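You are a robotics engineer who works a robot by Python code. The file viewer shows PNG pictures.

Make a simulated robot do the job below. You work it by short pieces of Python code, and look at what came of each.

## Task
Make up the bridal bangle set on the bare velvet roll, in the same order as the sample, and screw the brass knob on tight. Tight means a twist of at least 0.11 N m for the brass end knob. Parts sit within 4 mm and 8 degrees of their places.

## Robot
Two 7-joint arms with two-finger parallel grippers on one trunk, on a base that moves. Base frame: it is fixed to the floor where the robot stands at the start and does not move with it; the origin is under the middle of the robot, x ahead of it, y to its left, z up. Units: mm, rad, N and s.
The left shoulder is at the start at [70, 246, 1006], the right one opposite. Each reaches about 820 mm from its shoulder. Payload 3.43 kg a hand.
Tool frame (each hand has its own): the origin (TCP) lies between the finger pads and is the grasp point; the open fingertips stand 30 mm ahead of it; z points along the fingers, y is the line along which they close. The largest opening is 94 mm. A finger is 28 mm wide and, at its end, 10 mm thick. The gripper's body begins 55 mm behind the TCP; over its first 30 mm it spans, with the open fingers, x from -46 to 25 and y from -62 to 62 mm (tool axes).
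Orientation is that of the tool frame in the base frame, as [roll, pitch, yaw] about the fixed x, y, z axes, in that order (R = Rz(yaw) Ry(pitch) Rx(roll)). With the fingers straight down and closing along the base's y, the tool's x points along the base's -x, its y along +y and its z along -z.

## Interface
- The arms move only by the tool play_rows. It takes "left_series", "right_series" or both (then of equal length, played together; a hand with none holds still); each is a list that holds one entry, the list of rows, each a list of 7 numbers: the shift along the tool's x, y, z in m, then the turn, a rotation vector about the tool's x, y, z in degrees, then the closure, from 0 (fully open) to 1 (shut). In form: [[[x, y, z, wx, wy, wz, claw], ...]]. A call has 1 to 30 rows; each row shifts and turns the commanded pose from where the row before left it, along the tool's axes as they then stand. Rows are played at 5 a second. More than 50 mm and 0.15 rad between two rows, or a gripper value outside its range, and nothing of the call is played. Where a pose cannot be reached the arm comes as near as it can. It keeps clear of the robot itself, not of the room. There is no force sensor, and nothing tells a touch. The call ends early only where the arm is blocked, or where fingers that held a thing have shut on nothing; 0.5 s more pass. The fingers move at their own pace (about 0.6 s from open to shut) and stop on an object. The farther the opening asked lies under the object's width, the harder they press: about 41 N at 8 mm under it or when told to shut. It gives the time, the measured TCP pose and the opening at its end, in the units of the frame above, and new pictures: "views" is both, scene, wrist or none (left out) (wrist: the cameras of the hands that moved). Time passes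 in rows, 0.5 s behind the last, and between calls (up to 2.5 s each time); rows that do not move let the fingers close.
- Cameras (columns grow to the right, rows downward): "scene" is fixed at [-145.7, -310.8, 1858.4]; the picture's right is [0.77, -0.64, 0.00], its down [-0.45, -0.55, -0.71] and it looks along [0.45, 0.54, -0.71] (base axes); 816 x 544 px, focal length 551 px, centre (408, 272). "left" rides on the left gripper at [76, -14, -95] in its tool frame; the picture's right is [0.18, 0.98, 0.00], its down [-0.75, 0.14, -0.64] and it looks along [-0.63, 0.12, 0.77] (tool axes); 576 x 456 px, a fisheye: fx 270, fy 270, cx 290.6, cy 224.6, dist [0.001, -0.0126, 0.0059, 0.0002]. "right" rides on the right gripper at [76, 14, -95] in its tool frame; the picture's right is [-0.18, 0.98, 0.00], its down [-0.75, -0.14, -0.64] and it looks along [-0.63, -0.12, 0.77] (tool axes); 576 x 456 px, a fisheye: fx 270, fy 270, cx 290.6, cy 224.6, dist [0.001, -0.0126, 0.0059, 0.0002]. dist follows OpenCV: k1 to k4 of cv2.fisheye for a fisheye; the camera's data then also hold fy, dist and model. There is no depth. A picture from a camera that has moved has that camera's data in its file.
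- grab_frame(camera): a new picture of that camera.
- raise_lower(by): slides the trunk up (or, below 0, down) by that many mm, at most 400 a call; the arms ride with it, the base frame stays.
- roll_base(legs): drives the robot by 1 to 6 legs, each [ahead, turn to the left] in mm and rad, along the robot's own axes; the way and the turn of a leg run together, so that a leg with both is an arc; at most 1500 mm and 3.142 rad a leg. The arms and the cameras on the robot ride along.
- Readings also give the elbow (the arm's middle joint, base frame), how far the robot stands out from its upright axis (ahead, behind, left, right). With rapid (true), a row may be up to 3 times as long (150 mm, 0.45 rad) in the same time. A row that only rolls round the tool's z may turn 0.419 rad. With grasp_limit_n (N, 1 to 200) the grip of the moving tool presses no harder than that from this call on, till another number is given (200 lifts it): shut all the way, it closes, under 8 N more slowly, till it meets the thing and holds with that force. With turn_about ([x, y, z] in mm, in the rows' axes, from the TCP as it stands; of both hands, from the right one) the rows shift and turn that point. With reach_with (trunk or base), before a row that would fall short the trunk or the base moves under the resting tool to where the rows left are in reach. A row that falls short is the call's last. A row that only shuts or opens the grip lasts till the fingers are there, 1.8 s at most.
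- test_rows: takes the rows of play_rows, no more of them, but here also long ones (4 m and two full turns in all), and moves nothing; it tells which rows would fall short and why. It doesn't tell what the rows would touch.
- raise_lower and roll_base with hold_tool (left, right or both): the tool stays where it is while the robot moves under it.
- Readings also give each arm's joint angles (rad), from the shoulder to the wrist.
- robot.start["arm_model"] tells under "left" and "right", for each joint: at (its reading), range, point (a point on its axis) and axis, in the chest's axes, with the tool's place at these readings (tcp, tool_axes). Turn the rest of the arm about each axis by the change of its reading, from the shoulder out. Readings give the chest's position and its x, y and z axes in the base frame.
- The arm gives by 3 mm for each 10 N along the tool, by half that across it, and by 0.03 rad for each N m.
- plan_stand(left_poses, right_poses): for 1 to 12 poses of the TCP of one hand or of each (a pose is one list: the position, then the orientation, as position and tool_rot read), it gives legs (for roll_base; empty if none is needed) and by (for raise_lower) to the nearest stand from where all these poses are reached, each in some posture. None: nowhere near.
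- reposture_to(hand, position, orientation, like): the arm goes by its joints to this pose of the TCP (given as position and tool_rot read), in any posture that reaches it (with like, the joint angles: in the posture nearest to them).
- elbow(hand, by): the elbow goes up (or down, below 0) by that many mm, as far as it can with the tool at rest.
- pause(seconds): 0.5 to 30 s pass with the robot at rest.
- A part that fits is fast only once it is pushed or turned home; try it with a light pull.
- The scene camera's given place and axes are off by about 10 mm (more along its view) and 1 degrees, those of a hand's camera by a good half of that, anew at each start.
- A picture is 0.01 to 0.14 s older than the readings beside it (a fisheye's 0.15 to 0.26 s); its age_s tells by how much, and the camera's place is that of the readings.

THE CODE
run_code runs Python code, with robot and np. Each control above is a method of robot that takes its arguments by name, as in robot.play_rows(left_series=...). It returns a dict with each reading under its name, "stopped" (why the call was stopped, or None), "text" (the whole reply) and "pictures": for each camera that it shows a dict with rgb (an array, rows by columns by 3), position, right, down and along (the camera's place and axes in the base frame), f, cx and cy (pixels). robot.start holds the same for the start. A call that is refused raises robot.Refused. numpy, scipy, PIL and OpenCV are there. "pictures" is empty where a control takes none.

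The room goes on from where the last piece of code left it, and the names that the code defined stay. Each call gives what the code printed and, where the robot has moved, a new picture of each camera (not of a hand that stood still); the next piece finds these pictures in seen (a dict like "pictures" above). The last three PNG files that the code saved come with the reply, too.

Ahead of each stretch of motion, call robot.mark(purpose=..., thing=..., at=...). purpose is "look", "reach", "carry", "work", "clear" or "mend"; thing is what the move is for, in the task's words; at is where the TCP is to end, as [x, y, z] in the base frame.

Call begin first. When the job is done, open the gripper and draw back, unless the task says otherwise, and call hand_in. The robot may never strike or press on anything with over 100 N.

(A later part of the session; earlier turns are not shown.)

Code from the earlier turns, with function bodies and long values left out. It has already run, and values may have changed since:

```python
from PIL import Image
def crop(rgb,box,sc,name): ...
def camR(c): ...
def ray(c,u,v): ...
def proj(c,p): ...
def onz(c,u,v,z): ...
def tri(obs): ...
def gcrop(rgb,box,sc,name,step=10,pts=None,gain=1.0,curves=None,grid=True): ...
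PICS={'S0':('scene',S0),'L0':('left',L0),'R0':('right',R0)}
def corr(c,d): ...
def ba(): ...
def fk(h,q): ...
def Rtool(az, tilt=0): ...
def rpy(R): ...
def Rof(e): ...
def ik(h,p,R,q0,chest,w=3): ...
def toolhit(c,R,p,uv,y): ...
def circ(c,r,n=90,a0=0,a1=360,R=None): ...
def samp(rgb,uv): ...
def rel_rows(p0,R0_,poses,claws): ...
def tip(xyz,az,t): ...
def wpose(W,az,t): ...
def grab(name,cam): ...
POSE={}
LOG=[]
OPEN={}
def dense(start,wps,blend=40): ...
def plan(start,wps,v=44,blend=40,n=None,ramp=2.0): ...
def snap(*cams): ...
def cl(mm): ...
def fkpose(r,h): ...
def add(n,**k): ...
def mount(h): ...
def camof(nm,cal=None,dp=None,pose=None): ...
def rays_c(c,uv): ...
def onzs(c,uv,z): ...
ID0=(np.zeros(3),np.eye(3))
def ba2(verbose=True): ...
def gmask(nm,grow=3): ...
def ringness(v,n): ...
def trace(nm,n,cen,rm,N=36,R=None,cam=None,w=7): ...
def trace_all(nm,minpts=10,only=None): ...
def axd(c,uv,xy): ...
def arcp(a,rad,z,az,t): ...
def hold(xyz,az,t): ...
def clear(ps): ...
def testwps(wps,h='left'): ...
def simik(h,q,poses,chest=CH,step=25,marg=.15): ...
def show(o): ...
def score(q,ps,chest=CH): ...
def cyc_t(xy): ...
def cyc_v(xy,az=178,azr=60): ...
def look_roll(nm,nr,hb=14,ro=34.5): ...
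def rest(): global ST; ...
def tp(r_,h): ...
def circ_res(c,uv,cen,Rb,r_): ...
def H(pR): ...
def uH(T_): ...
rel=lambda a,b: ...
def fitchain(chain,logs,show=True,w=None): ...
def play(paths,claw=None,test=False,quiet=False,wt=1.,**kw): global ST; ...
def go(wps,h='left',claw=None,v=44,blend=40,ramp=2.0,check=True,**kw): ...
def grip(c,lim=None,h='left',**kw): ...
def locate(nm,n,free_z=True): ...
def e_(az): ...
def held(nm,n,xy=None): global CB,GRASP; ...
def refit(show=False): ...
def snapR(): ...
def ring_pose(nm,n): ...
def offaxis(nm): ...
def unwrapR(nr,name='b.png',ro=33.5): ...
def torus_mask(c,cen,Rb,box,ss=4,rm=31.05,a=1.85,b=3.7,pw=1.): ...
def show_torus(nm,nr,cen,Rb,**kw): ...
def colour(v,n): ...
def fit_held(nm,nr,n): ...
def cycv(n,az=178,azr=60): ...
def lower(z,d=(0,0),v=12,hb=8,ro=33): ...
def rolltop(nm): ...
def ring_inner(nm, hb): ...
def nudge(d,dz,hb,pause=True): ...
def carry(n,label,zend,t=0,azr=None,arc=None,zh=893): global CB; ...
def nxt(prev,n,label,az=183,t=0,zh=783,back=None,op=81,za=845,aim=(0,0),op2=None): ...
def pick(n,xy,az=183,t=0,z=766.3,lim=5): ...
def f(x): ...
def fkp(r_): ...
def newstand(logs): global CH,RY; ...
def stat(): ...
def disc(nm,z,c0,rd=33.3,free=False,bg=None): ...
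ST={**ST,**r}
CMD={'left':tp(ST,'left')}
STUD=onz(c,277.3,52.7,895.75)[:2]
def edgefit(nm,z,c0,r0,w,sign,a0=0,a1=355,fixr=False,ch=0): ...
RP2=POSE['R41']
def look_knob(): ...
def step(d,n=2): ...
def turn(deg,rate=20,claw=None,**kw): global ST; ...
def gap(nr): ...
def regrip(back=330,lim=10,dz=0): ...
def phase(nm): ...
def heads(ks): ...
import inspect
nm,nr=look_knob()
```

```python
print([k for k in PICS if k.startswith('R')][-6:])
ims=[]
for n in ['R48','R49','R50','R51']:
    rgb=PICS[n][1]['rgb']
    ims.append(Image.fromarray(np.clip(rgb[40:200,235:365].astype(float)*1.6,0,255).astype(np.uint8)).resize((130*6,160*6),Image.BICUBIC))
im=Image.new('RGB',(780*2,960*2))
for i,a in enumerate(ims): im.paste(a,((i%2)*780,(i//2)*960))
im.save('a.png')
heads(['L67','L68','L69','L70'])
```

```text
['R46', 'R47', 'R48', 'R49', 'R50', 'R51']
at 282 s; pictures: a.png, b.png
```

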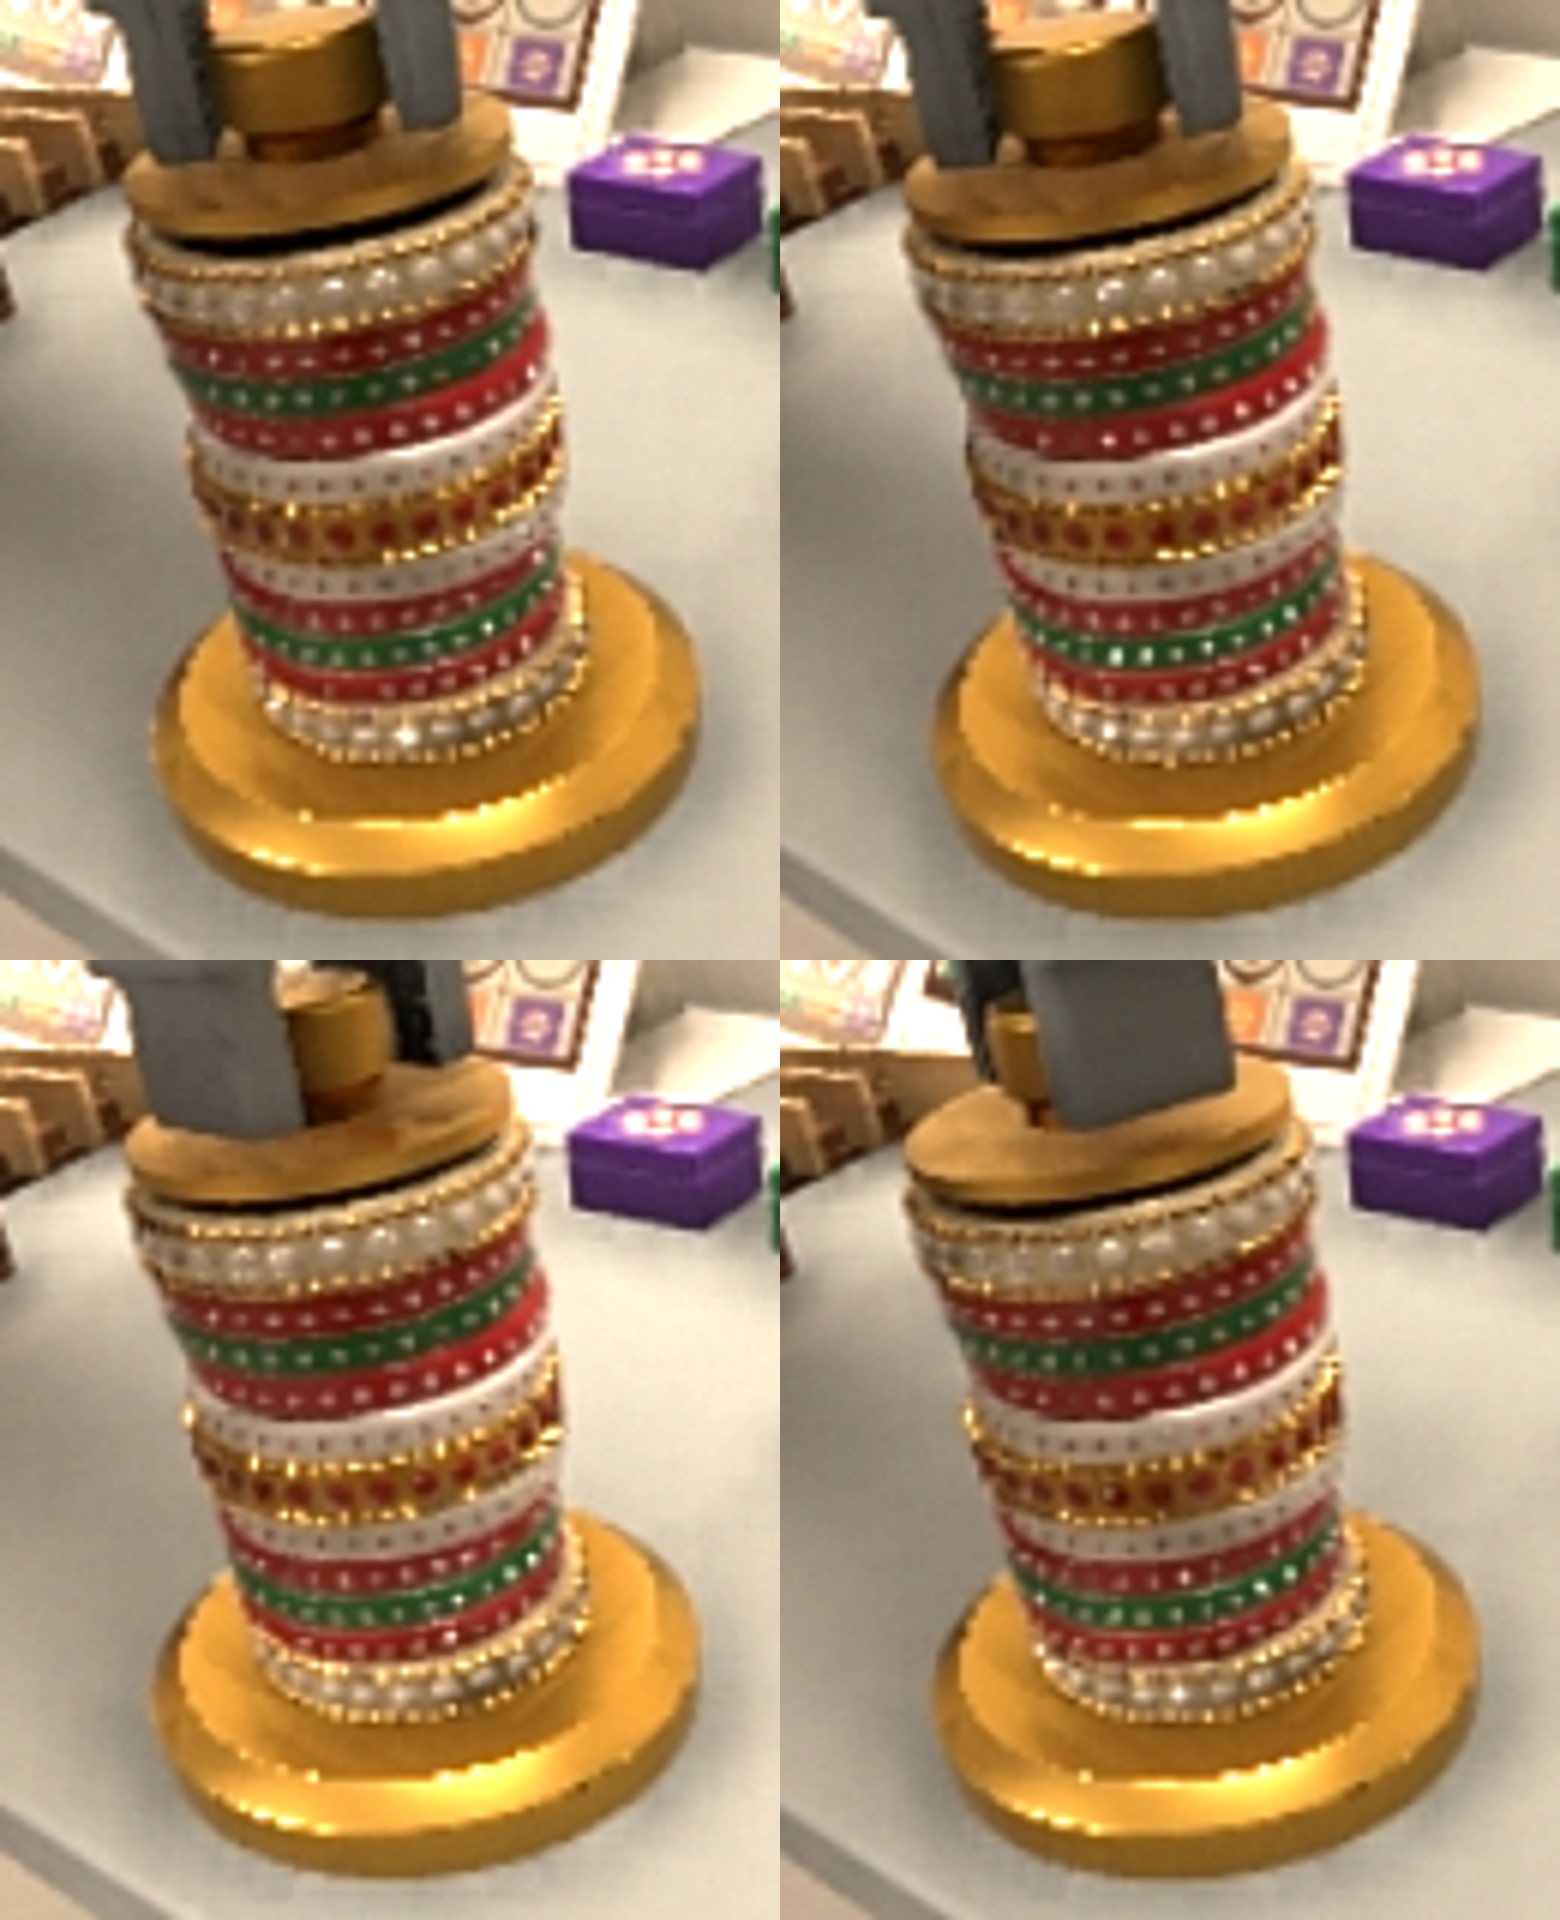

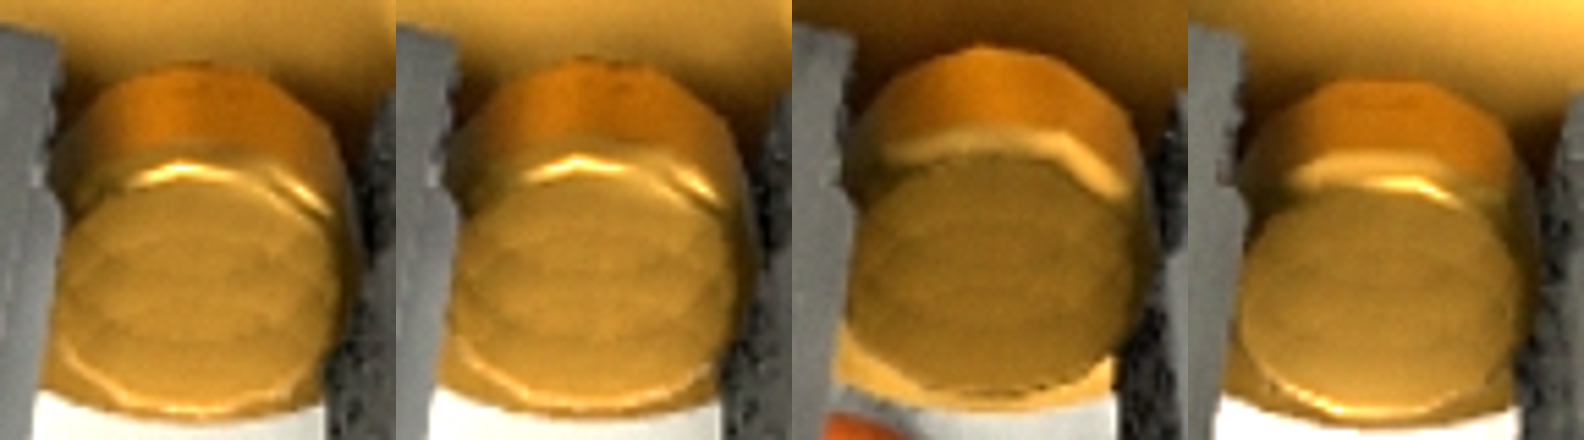

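```python
for s in LOG[-32:]:
    print(s['time'],s['left_position'],np.round(np.degrees(s['left_tool_rot'][2]),2),s['left_opening'],s['left_joint angles'][6],s['chest axes'][2][:2])
# pattern shift of gold bangle gems
def ringprof(n,z,r=33):
    c=camof(n);A=np.radians(np.arange(215,325,.25));q=np.stack([STUD[0]+r*np.cos(A),STUD[1]+r*np.sin(A),0*A+z],1)
    y=samp(c['rgb'],proj(c,q))[:,1].astype(float)
    from scipy.ndimage import gaussian_filter1d as gf
    return y-gf(y,24)
for n in ['R47','R48','R49','R51']:
    cc=np.zeros(241)
    for z in np.arange(775,885,1.):
        a=ringprof('R50',z);b=ringprof(n,z)
        for i,k in enumerate(range(-120,121)):
            aa=a[max(0,k):len(a)+min(0,k)];bb=b[max(0,-k):len(b)+min(0,-k)]
            cc[i]+=np.corrcoef(aa,bb)[0,1]
    print(n,'shift deg',(cc.argmax()-120)*.25,cc.max()/110)
```

```text
231.0 [701.2, 1.2, 937.8] -109.66 28.8 2.679 [0.0003, -0.0001]
232.0 [699.6, 1.0, 931.8] -109.66 28.8 2.672 [0.0003, -0.0001]
232.5 [699.7, 1.0, 931.7] -109.66 28.8 2.672 [0.0003, -0.0001]
233.1 [698.9, 0.9, 929.4] -109.66 28.9 2.67 [0.0002, -0.0001]
233.7 [698.9, 0.9, 929.4] -110.01 28.8 2.66 [-0.0005, -0.0004]
234.2 [698.9, 0.9, 929.4] -110.18 28.8 2.66 [-0.0006, -0.0003]
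236.6 [700.0, -0.6, 928.7] 100.04 28.5 0.272 [-0.0007, -0.0007]
237.1 [700.0, -0.6, 928.7] 100.04 28.5 0.272 [-0.0007, -0.0007]
239.7 [699.7, 1.3, 929.0] -90.24 28.5 -2.871 [-0.0001, -0.0002]
240.2 [699.7, 1.3, 929.0] -90.3 28.5 -2.873 [-0.0001, -0.0002]
241.0 [699.2, 1.0, 925.9] -90.3 41.6 -2.876 [0.0, -0.0002]
244.7 [701.8, 1.1, 927.3] -119.86 41.6 2.435 [0.0002, 0.0001]
246.0 [701.1, 1.3, 926.5] -119.86 28.8 2.433 [0.0001, -0.0002]
249.9 [700.3, 1.1, 925.2] -90.3 28.8 -2.869 [-0.0005, -0.0003]
250.4 [700.3, 1.1, 925.2] -90.3 28.7 -2.871 [-0.0005, -0.0003]
251.1 [702.2, 1.2, 927.0] -89.78 41.6 -2.866 [0.0, -0.0002]
254.9 [700.4, 0.1, 925.2] -119.92 41.6 2.428 [0.0001, -0.0002]
256.4 [699.9, 0.0, 926.0] -119.81 28.9 2.428 [-0.0001, 0.0]
260.3 [700.1, -0.3, 926.0] -89.95 28.9 -2.869 [-0.0001, -0.0005]
260.8 [700.1, -0.3, 926.0] -90.07 28.9 -2.869 [-0.0001, -0.0005]
261.5 [702.4, -0.2, 925.6] -90.07 41.7 -2.873 [0.0001, -0.0002]
265.2 [700.5, -0.3, 924.8] -119.75 41.7 2.44 [0.0002, 0.0]
266.4 [700.4, 0.9, 924.3] -119.75 28.8 2.44 [0.0, 0.0]
270.5 [700.1, 0.6, 923.9] -89.9 28.8 -2.868 [0.0001, -0.0004]
271.0 [700.1, 0.6, 923.9] -89.9 28.8 -2.866 [0.0003, -0.0002]
271.7 [700.6, 0.6, 924.4] -89.9 41.7 -2.869 [0.0002, -0.0002]
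275.4 [701.4, 1.7, 924.5] -119.52 41.7 2.429 [0.0002, 0.0]
276.8 [701.1, 2.0, 924.7] -119.69 28.9 2.442 [0.0001, 0.0]
278.8 [701.8, -2.1, 925.8] 135.05 28.9 0.773 [0.0001, -0.0008]
279.3 [701.8, -2.1, 925.8] 135.05 28.8 0.773 [0.0001, -0.0008]
281.4 [701.0, 0.8, 924.0] 25.55 29.5 -0.988 [0.0, 0.0]
281.9 [701.0, 0.7, 924.0] 25.44 29.5 -0.99 [0.0001, 0.0001]
R47 shift deg -0.25 0.48452266469583066
R48 shift deg 0.0 0.6499564339345963
R49 shift deg 0.25 0.6108761449215186
R51 shift deg 0.5 0.5397459068980133
at 282 s; pictures: none, as the robot has not moved
```

```python
turn(40,rate=10,grasp_limit_n=13);rest();nm,nr=look_knob();gap(nr);phase(nm);heads(['L68','L69','L70',nm])
def rollshift(n,ref='R50'):
    cc=np.zeros(241)
    for z in np.arange(775,885,1.):
        a=ringprof(ref,z);b=ringprof(n,z)
        for i,k in enumerate(range(-120,121)):
            aa=a[max(0,k):len(a)+min(0,k)];bb=b[max(0,-k):len(b)+min(0,-k)]
            cc[i]+=np.corrcoef(aa,bb)[0,1]
    print(n,'shift deg',(cc.argmax()-120)*.25,cc.max()/110)
rollshift(nr)
```

```text
turn 40 t 283.4 knob [  0.93  -0.28 886.27] err [-0.07 -0.95  0.07] rot [ 0.03 -0.12  0.39] open 29.5 q [1.44, 0.133, 1.866, 1.138, -1.033, -2.201, -1.655] lean [0.0001, -0.0002] [1.571, -5.411]
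t 283.9 [701.74  -0.04 924.17] err [-0.07 -0.95  0.07] lean [0.0001, -0.0002] open 29.4
pics ['L71', 'R52']
knob bottom [702.01  -0.06 886.27] off [ 0.93 -0.28] tilt [0.12 0.03]
R52 disc edge 79.3 bangle edge 81.7 gap px 2.4 min 13.0
L71 corner at 24.0 amp 1.9 res 4.02 open 29.4
R52 shift deg 0.5 0.5559725110209511
at 284 s; pictures: scene, left, a.png, b.png
```

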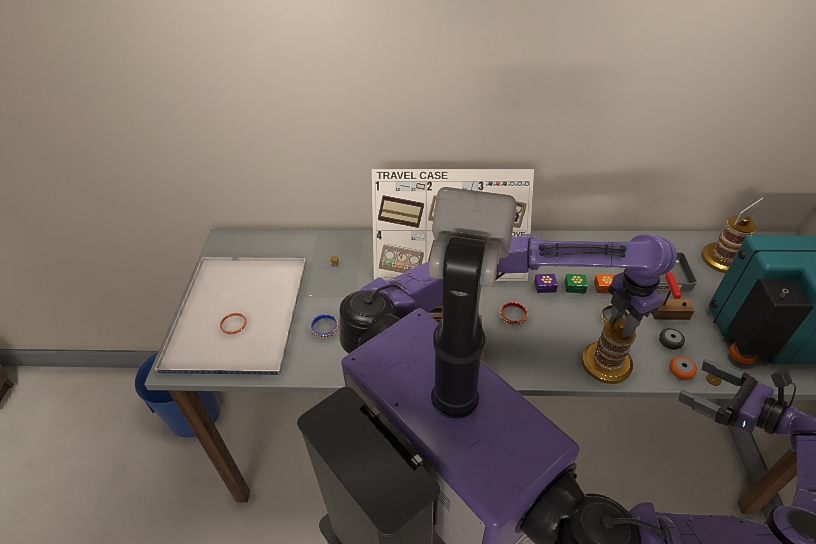

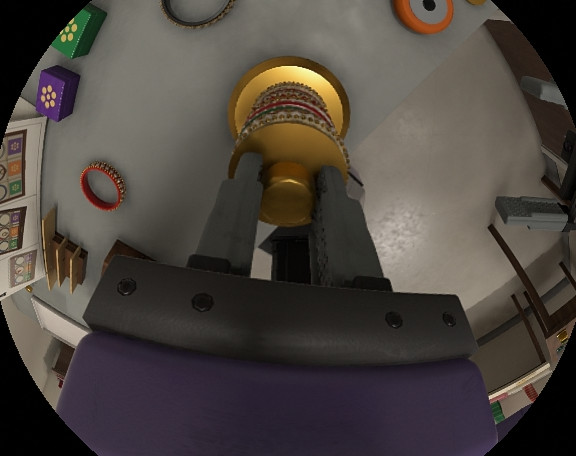

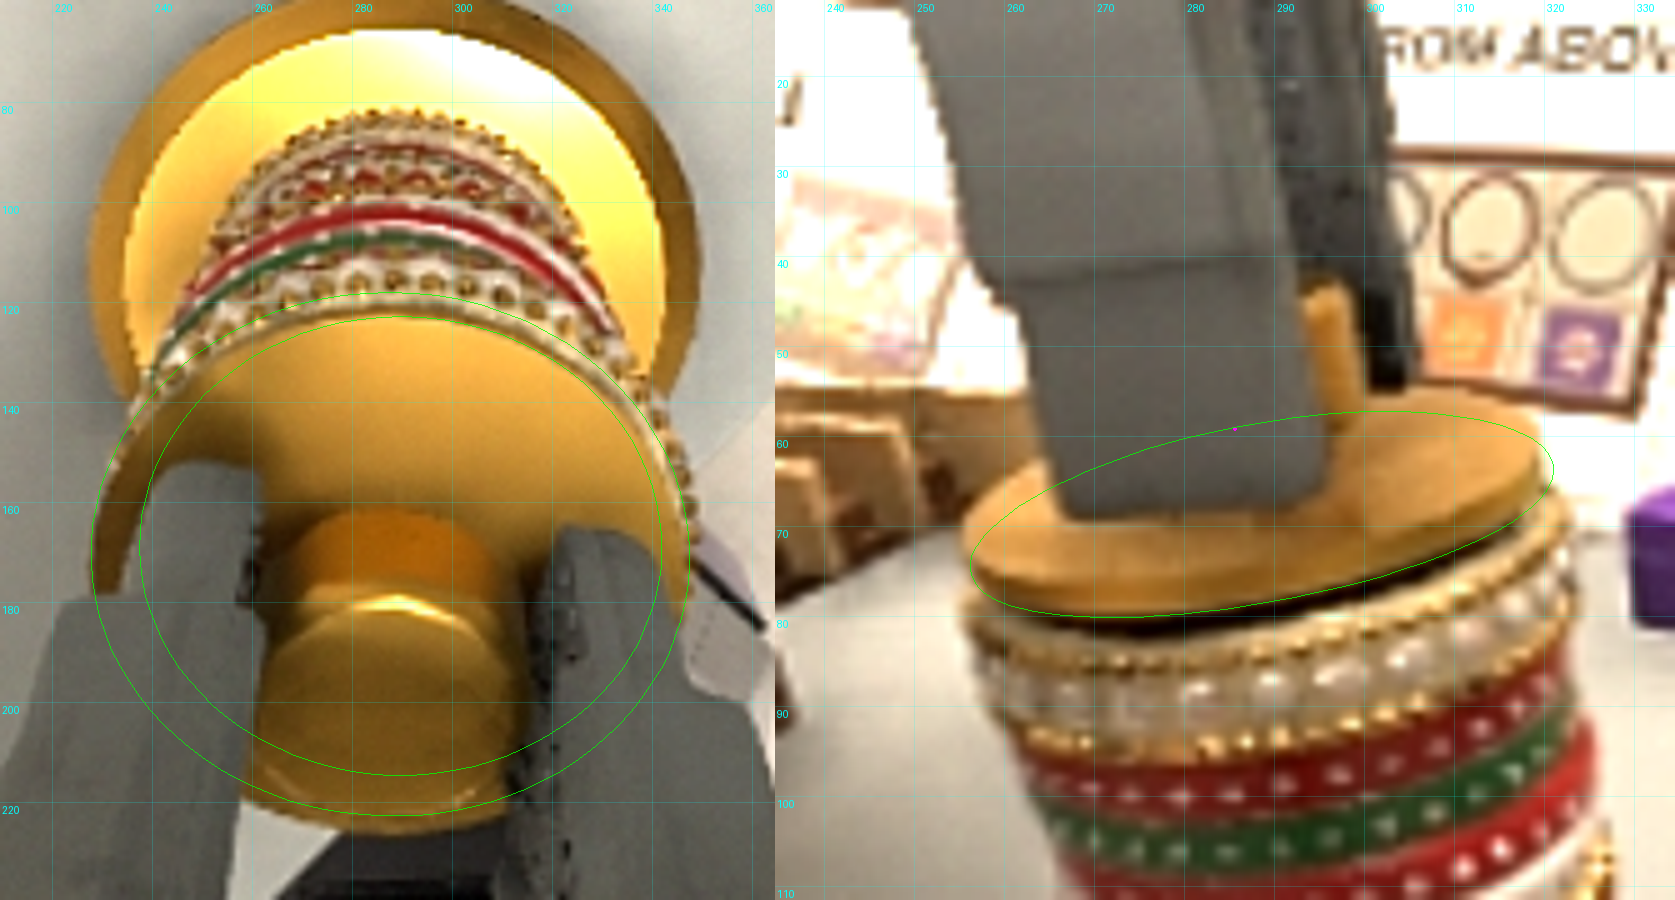

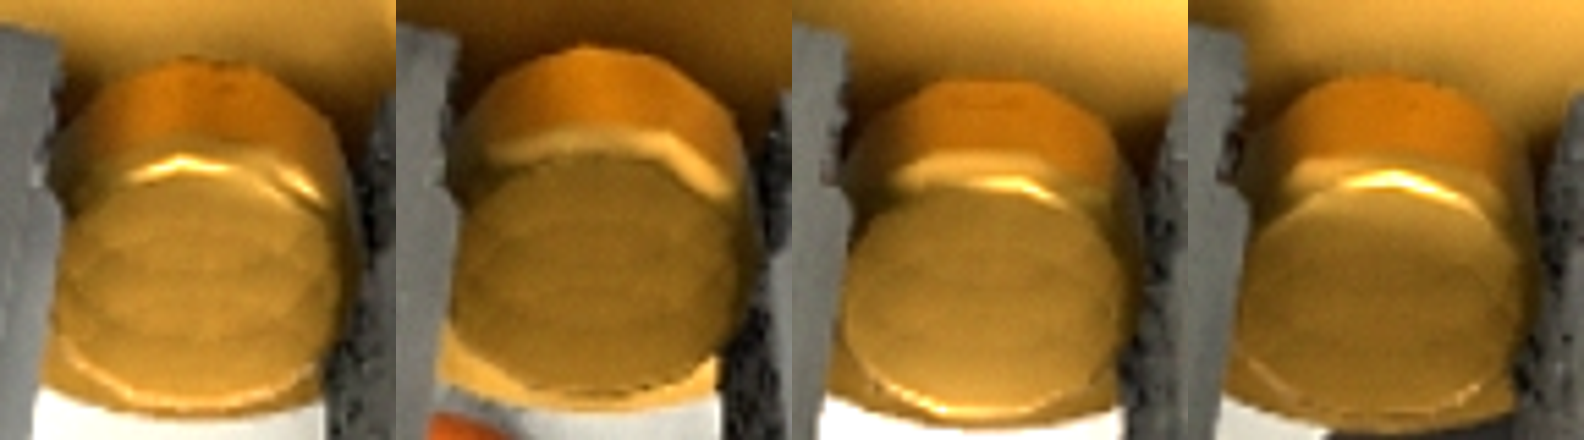

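```python
for n in ['R45','R46','R47','R48','R49','R50','R51','R52']:
    try: gap(n)
    except Exception as e: print(n,e)
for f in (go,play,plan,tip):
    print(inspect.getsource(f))
print(CMD['left'],CMD['right'])
```

```text
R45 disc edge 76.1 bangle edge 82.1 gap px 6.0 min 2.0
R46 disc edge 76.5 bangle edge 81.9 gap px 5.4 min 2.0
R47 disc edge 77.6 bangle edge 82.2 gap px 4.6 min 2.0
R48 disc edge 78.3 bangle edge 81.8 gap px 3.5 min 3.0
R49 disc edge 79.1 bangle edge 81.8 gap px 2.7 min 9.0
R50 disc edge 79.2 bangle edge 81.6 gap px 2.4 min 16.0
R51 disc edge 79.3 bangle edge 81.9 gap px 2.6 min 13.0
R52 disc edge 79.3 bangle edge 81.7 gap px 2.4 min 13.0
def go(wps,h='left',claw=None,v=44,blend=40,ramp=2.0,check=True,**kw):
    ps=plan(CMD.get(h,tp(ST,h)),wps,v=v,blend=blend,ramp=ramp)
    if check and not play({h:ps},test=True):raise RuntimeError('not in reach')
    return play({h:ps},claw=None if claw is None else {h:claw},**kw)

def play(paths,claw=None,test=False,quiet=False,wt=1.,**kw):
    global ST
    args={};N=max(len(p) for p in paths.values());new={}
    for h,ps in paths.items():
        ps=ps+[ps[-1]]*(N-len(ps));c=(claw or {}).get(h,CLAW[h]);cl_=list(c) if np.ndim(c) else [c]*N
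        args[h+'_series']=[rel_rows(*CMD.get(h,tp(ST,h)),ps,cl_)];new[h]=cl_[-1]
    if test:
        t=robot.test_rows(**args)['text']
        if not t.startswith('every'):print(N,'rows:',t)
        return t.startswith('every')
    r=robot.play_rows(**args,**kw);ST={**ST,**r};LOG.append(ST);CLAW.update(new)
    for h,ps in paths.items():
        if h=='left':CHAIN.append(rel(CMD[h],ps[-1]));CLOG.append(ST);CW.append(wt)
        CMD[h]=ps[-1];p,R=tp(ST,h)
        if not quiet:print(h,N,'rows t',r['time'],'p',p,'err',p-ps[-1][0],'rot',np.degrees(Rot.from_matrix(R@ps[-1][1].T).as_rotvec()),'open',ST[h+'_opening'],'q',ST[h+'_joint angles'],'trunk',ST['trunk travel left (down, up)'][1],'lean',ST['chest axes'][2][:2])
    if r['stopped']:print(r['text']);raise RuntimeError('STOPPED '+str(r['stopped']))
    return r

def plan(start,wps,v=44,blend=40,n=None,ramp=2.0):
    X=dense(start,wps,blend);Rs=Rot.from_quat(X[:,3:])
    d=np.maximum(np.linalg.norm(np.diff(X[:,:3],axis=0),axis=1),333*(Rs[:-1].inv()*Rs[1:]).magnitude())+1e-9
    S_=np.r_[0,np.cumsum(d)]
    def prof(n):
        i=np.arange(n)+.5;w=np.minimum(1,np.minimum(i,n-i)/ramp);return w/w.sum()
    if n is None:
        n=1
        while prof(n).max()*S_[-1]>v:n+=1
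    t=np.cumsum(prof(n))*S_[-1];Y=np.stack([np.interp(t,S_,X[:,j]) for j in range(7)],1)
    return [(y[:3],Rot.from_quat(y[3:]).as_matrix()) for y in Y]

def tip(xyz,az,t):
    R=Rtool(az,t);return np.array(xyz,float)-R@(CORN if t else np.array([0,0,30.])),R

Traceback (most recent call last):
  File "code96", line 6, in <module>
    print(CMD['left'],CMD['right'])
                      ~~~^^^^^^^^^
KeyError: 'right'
at 284 s; pictures: none, as the robot has not moved
```

```python
p,R=CMD['left'];end=np.array([650.,60.,1040.])
robot.mark(purpose='clear',thing='brass knob',at=end.tolist())
grip(cl(62));assert ST['left_opening']>50
go([(p+[0,0,85],R),(end,R)],claw=0.0,v=36,blend=30)
rest()
ns=snap('left','right','scene');print(ns)
gap(ns[1]);rollshift(ns[1])
rgb=PICS[ns[1]][1]['rgb']
Image.fromarray(np.clip(rgb[25:200,235:365].astype(float)*1.6,0,255).astype(np.uint8)).resize((130*7,175*7),Image.BICUBIC).save('a.png')
```

```text
left 1 rows t 284.4 p [700.71   0.42 924.1 ] err [-1.09 -0.49 -0.  ] rot [-0.   -0.01  0.39] open 62.6 q [1.422, 0.129, 1.892, 1.141, -1.044, -2.225, -1.642] trunk 174.0 lean [0.0002, -0.0001]
left 7 rows t 286.3 p [ 649.99   60.12 1040.55] err [-0.01  0.12  0.55] rot [-0.02 -0.09  0.38] open 94.3 q [1.682, 0.389, 1.836, 1.452, -0.581, -2.416, -1.386] trunk 174.0 lean [0.0003, 0.0]
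t 286.8 [ 650.14   60.34 1040.57] err [0.14 0.34 0.57] lean [0.0002, -0.0001] open 94.3
pics ['L72', 'R53', 'S5']
['L72', 'R53', 'S5']
R53 disc edge 78.9 bangle edge 81.6 gap px 2.7 min 14.0
R53 shift deg 3.75 0.17184732914354622
at 287 s; pictures: scene, left, a.png
```

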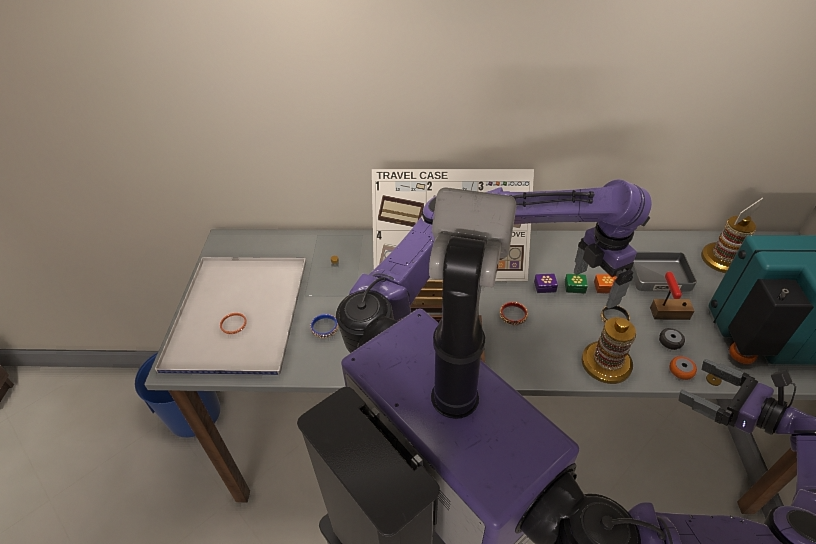

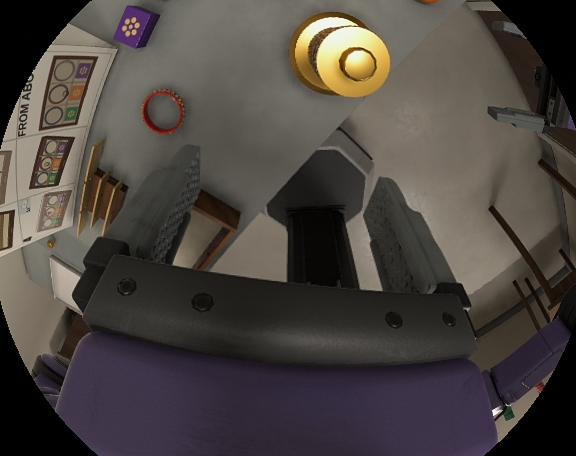

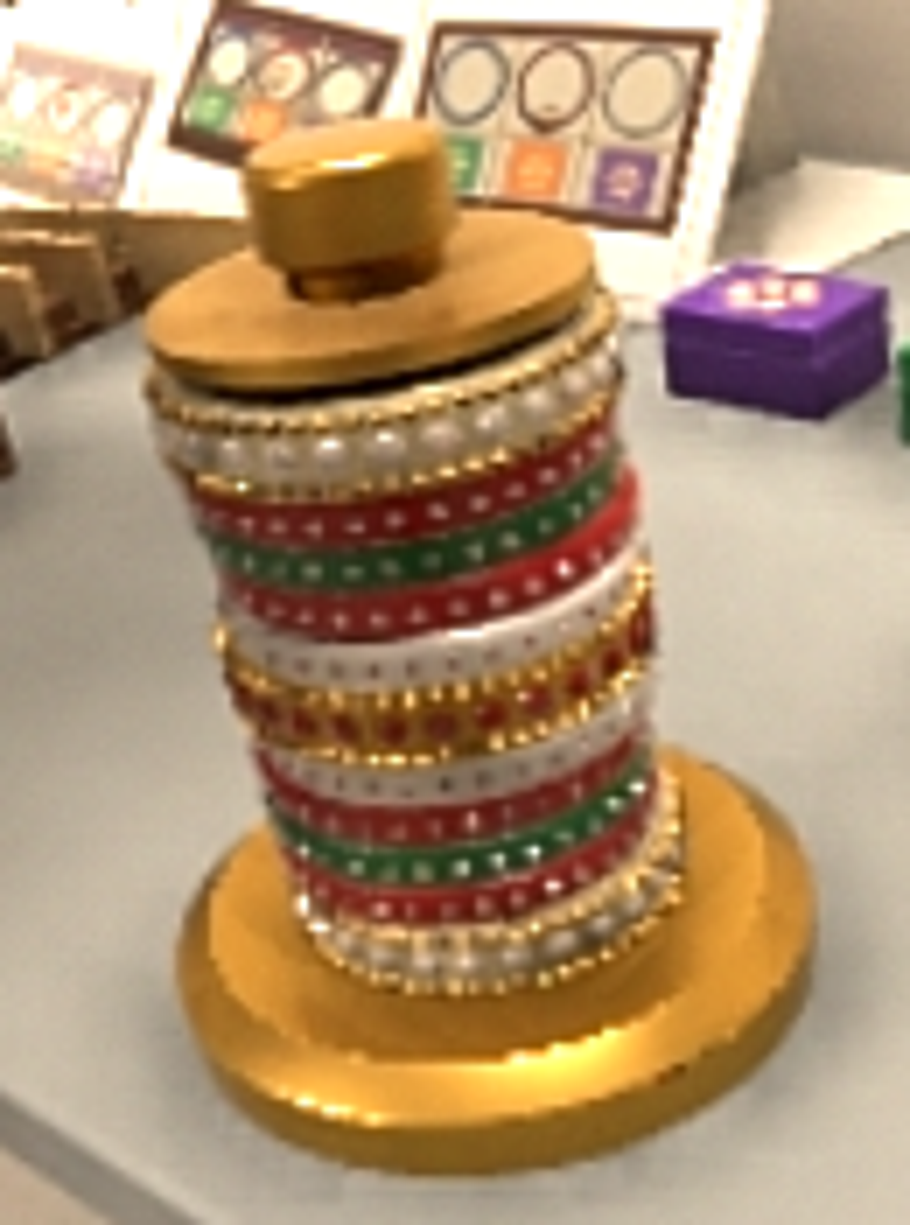

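```python
POSE['R53']=RP2;rollshift('R53');gap('R53')
print([k for k in PICS if k.startswith('S')])
a=robot.start['pictures']['scene']['rgb'];b=PICS['S5'][1]['rgb']
im=Image.fromarray(np.vstack([a[150:430,130:816],b[150:430,130:816]])).resize((686*2,560*2),Image.BICUBIC);im.save('a.png')
c1=Image.fromarray(np.clip(b[192:280,695:770]*1.6,0,255).astype(np.uint8)).resize((750,880),Image.BICUBIC)
c2=Image.fromarray(np.clip(b[302:390,572:647]*1.6,0,255).astype(np.uint8)).resize((750,880),Image.BICUBIC)
im=Image.new('RGB',(1500,880));im.paste(c1,(0,0));im.paste(c2,(750,0));im.save('b.png')
```

```text
R53 shift deg 0.75 0.534145310719858
R53 disc edge 78.9 bangle edge 81.6 gap px 2.7 min 14.0
['S0', 'S1', 'S2', 'S3', 'S4', 'S5']
at 287 s; pictures: a.png, b.png
```

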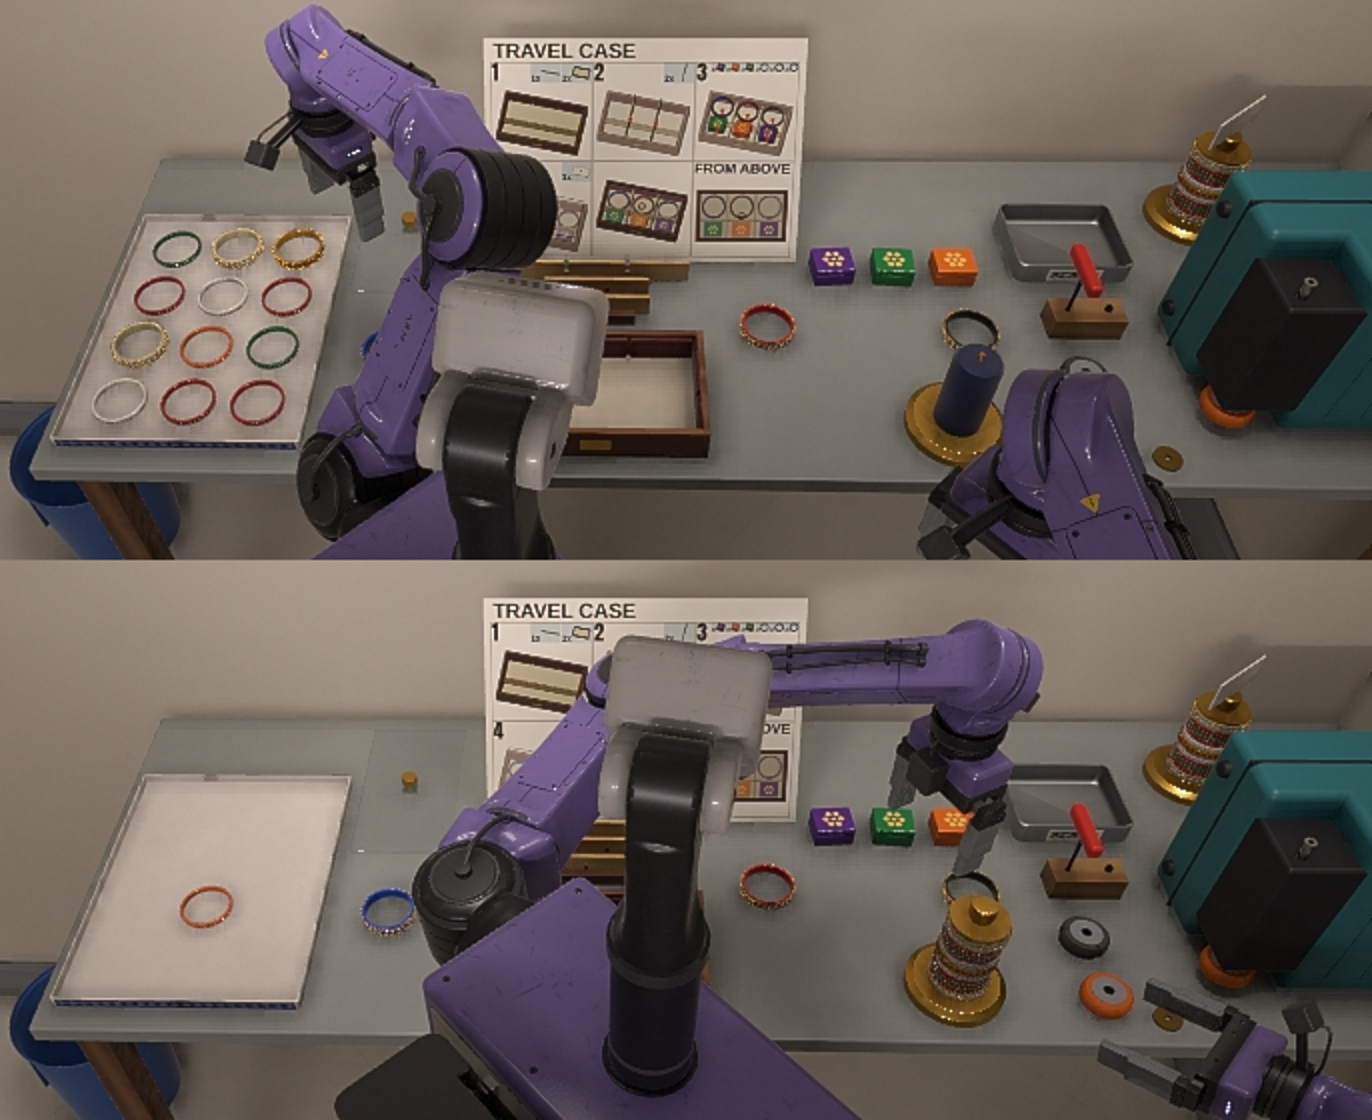

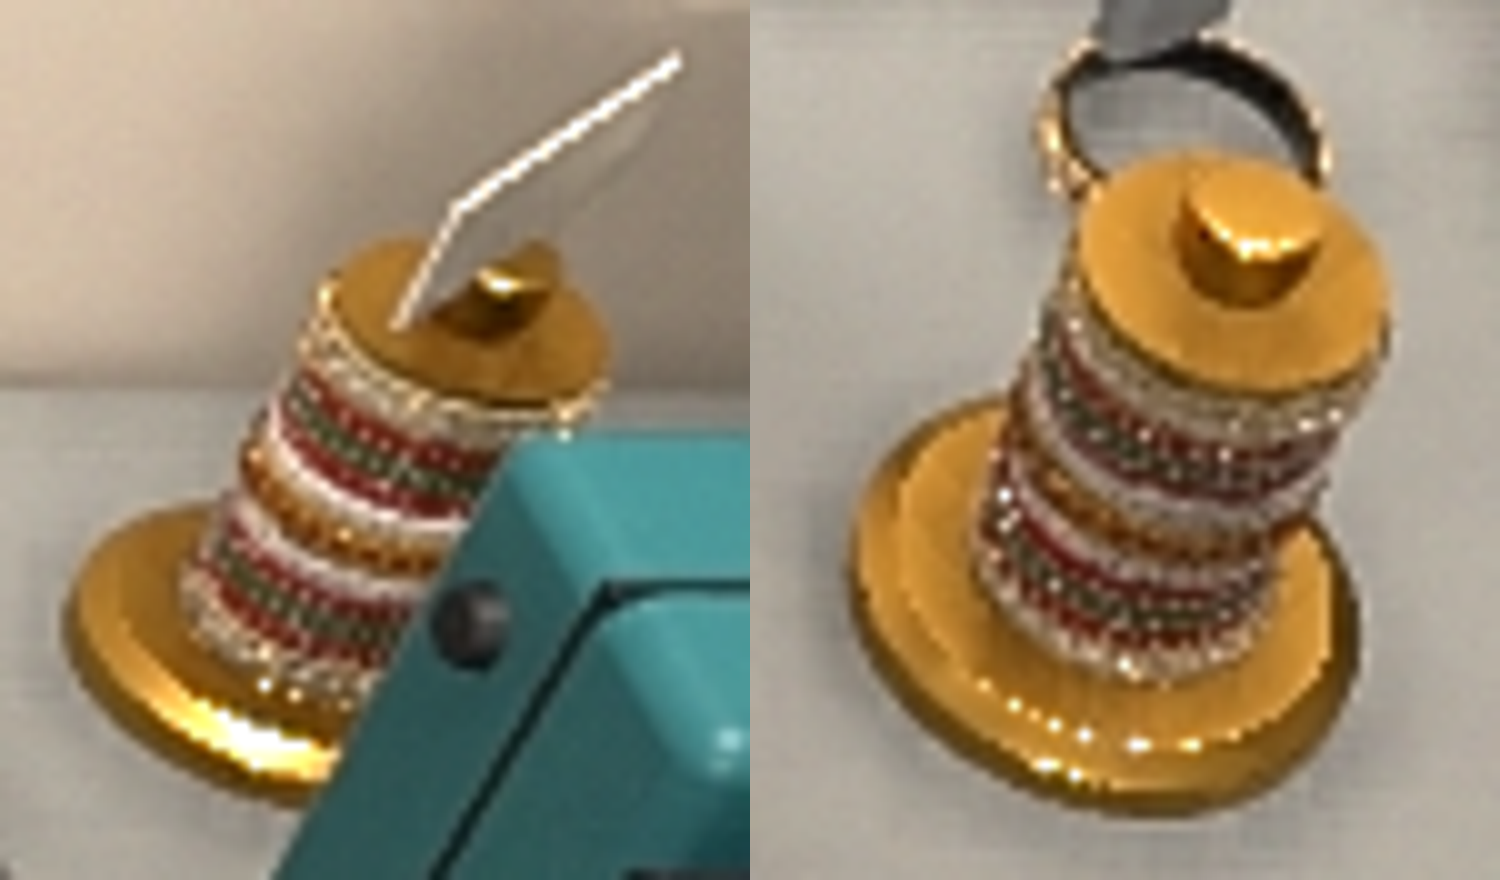

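```python
c=camof('L72',dp=np.zeros(6));p,R=POSE['L72'];p1,R1=POSE['L71']
z=(p1+R1@[0,0,17.])[2]
A=np.radians(24+30*np.arange(12));q=np.array([*STUD,z])+(R1@np.stack([np.cos(A),np.sin(A),0*A])).T*18
uv=proj(c,q);print(uv.mean(0))
a=gcrop(c['rgb'],(325,30,392,97),14,'a.png',gain=1.0,step=100,pts=[tuple(x) for x in uv])
for i in range(3):
    n=snap('right');n=n[0] if isinstance(n,list) else n;POSE[n]=RP2;gap(n)
import cv2
for box in [(330,62,365,88),(255,150,360,198),(258,88,325,130)]:
    x0,y0,x1,y1=box;f=lambda n:PICS[n][1]['rgb'][y0:y1,x0:x1].astype(np.float32).mean(2)
    W=np.eye(2,3,dtype=np.float32);print(box,cv2.findTransformECC(f('R52'),f('R53'),W,cv2.MOTION_TRANSLATION)[1][:,2])
```

```text
[357.99  62.99]
pics ['R54']
R54 disc edge 78.9 bangle edge 81.6 gap px 2.7 min 16.0
pics ['R55']
R55 disc edge 78.9 bangle edge 81.6 gap px 2.7 min 14.0
pics ['R56']
R56 disc edge 78.9 bangle edge 81.6 gap px 2.7 min 13.0
(330, 62, 365, 88) [-0.05 -0.02]
(255, 150, 360, 198) [ 0.38 -0.04]
(258, 88, 325, 130) [-0.04 -0.01]
at 287 s; pictures: a.png
```

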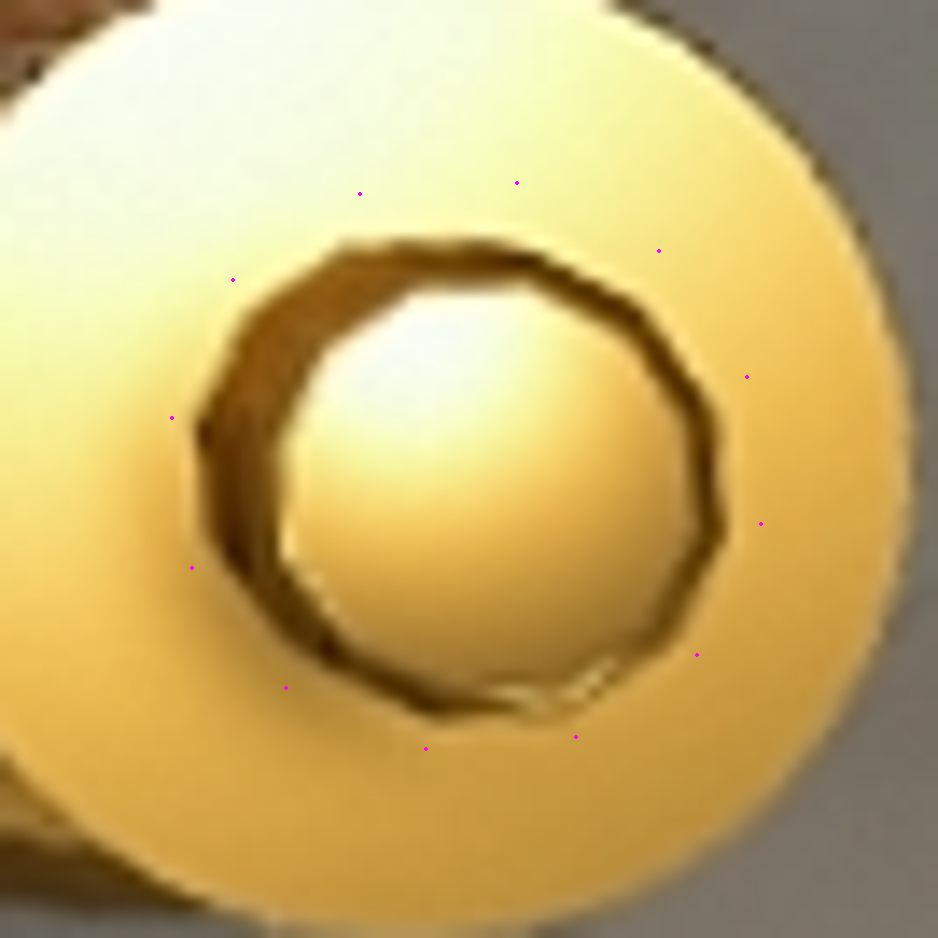

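```python
for n in ['R48','R49','R50','R51','R52','R53','R55']:
    vs,pr=gap(n);print(np.round(np.interp(np.arange(74,85,.5),vs,pr)).astype(int).tolist())
ims=[Image.fromarray(np.clip(PICS[n][1]['rgb'][50:95,250:328].astype(float)*1.6,0,255).astype(np.uint8)).resize((780,450),Image.NEAREST) for n in ['R49','R50','R52','R53']]
im=Image.new('RGB',(1560,900))
for i,a in enumerate(ims): im.paste(a,((i%2)*780,(i//2)*450))
im.save('a.png')
```

```text
R48 disc edge 78.3 bangle edge 81.8 gap px 3.5 min 3.0
[78, 80, 81, 82, 82, 82, 80, 66, 43, 23, 10, 5, 4, 10, 23, 48, 80, 106, 121, 122, 117, 106]
R49 disc edge 79.1 bangle edge 81.8 gap px 2.7 min 9.0
[75, 77, 81, 82, 83, 84, 84, 84, 80, 62, 37, 19, 9, 13, 26, 54, 86, 111, 125, 125, 118, 107]
R50 disc edge 79.2 bangle edge 81.6 gap px 2.4 min 16.0
[86, 88, 90, 91, 92, 93, 93, 93, 91, 74, 47, 26, 16, 22, 41, 72, 103, 122, 131, 132, 129, 115]
R51 disc edge 79.3 bangle edge 81.9 gap px 2.6 min 13.0
[91, 89, 86, 83, 82, 81, 82, 82, 81, 72, 53, 30, 15, 13, 21, 43, 72, 97, 110, 109, 104, 96]
R52 disc edge 79.3 bangle edge 81.7 gap px 2.4 min 13.0
[90, 88, 86, 84, 83, 83, 84, 84, 82, 70, 48, 26, 14, 15, 26, 50, 78, 97, 107, 108, 106, 97]
R53 disc edge 78.9 bangle edge 81.6 gap px 2.7 min 14.0
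[121, 112, 98, 88, 82, 80, 80, 80, 78, 66, 45, 25, 14, 19, 36, 69, 105, 129, 139, 136, 130, 116]
R55 disc edge 78.9 bangle edge 81.6 gap px 2.7 min 14.0
[124, 114, 100, 89, 83, 81, 81, 81, 79, 67, 46, 25, 14, 20, 38, 71, 108, 132, 142, 140, 133, 119]
at 287 s; pictures: a.png
```

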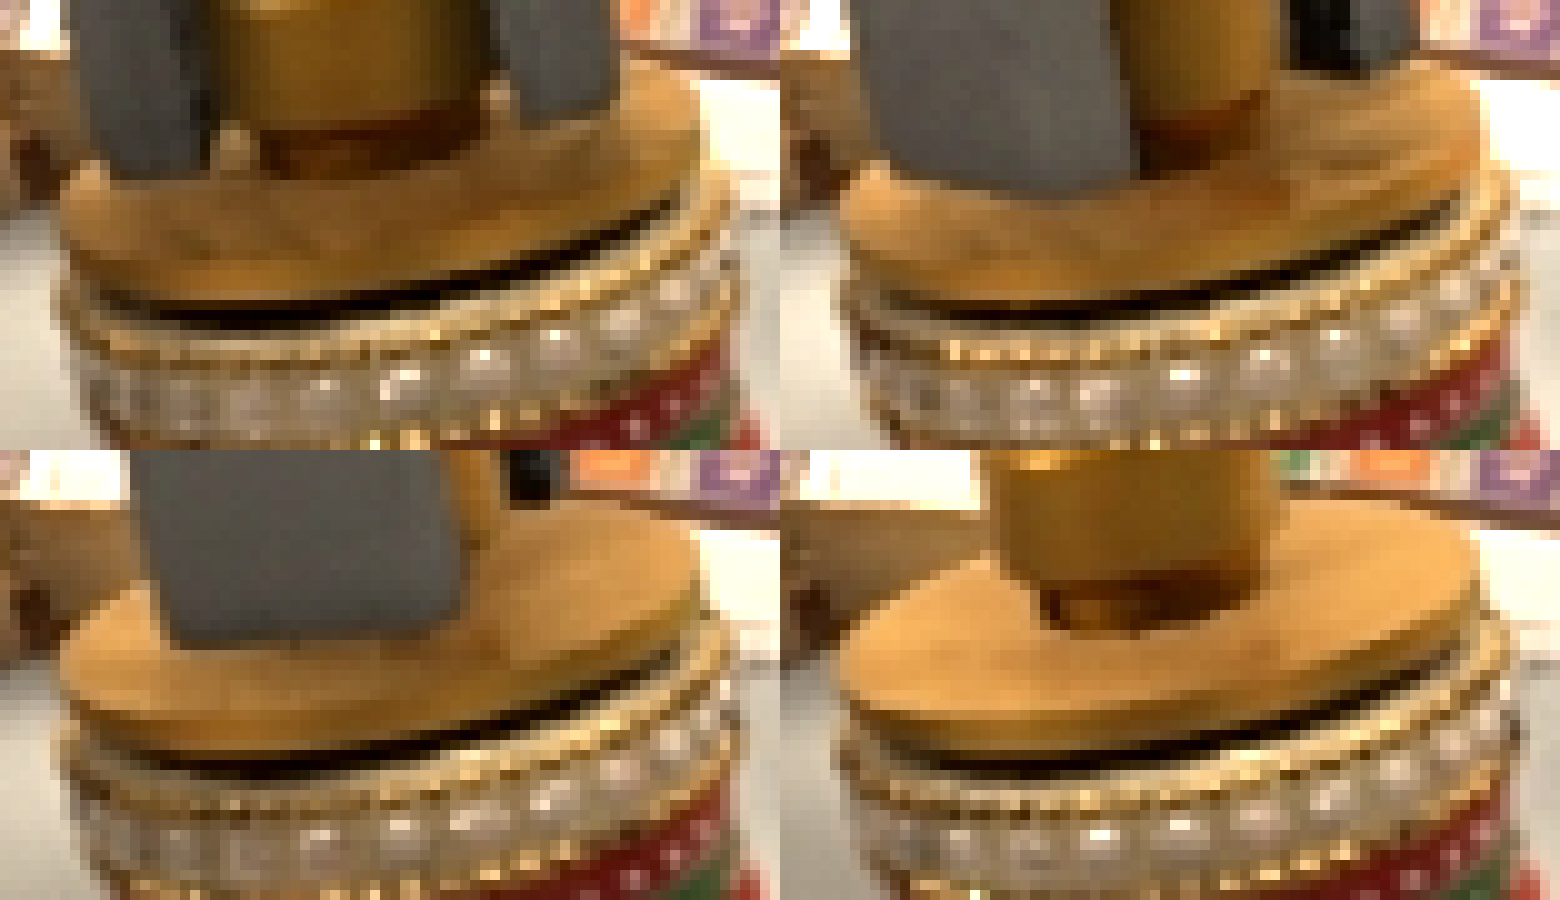

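Request:
hand_in()

```text
Handed in.
```

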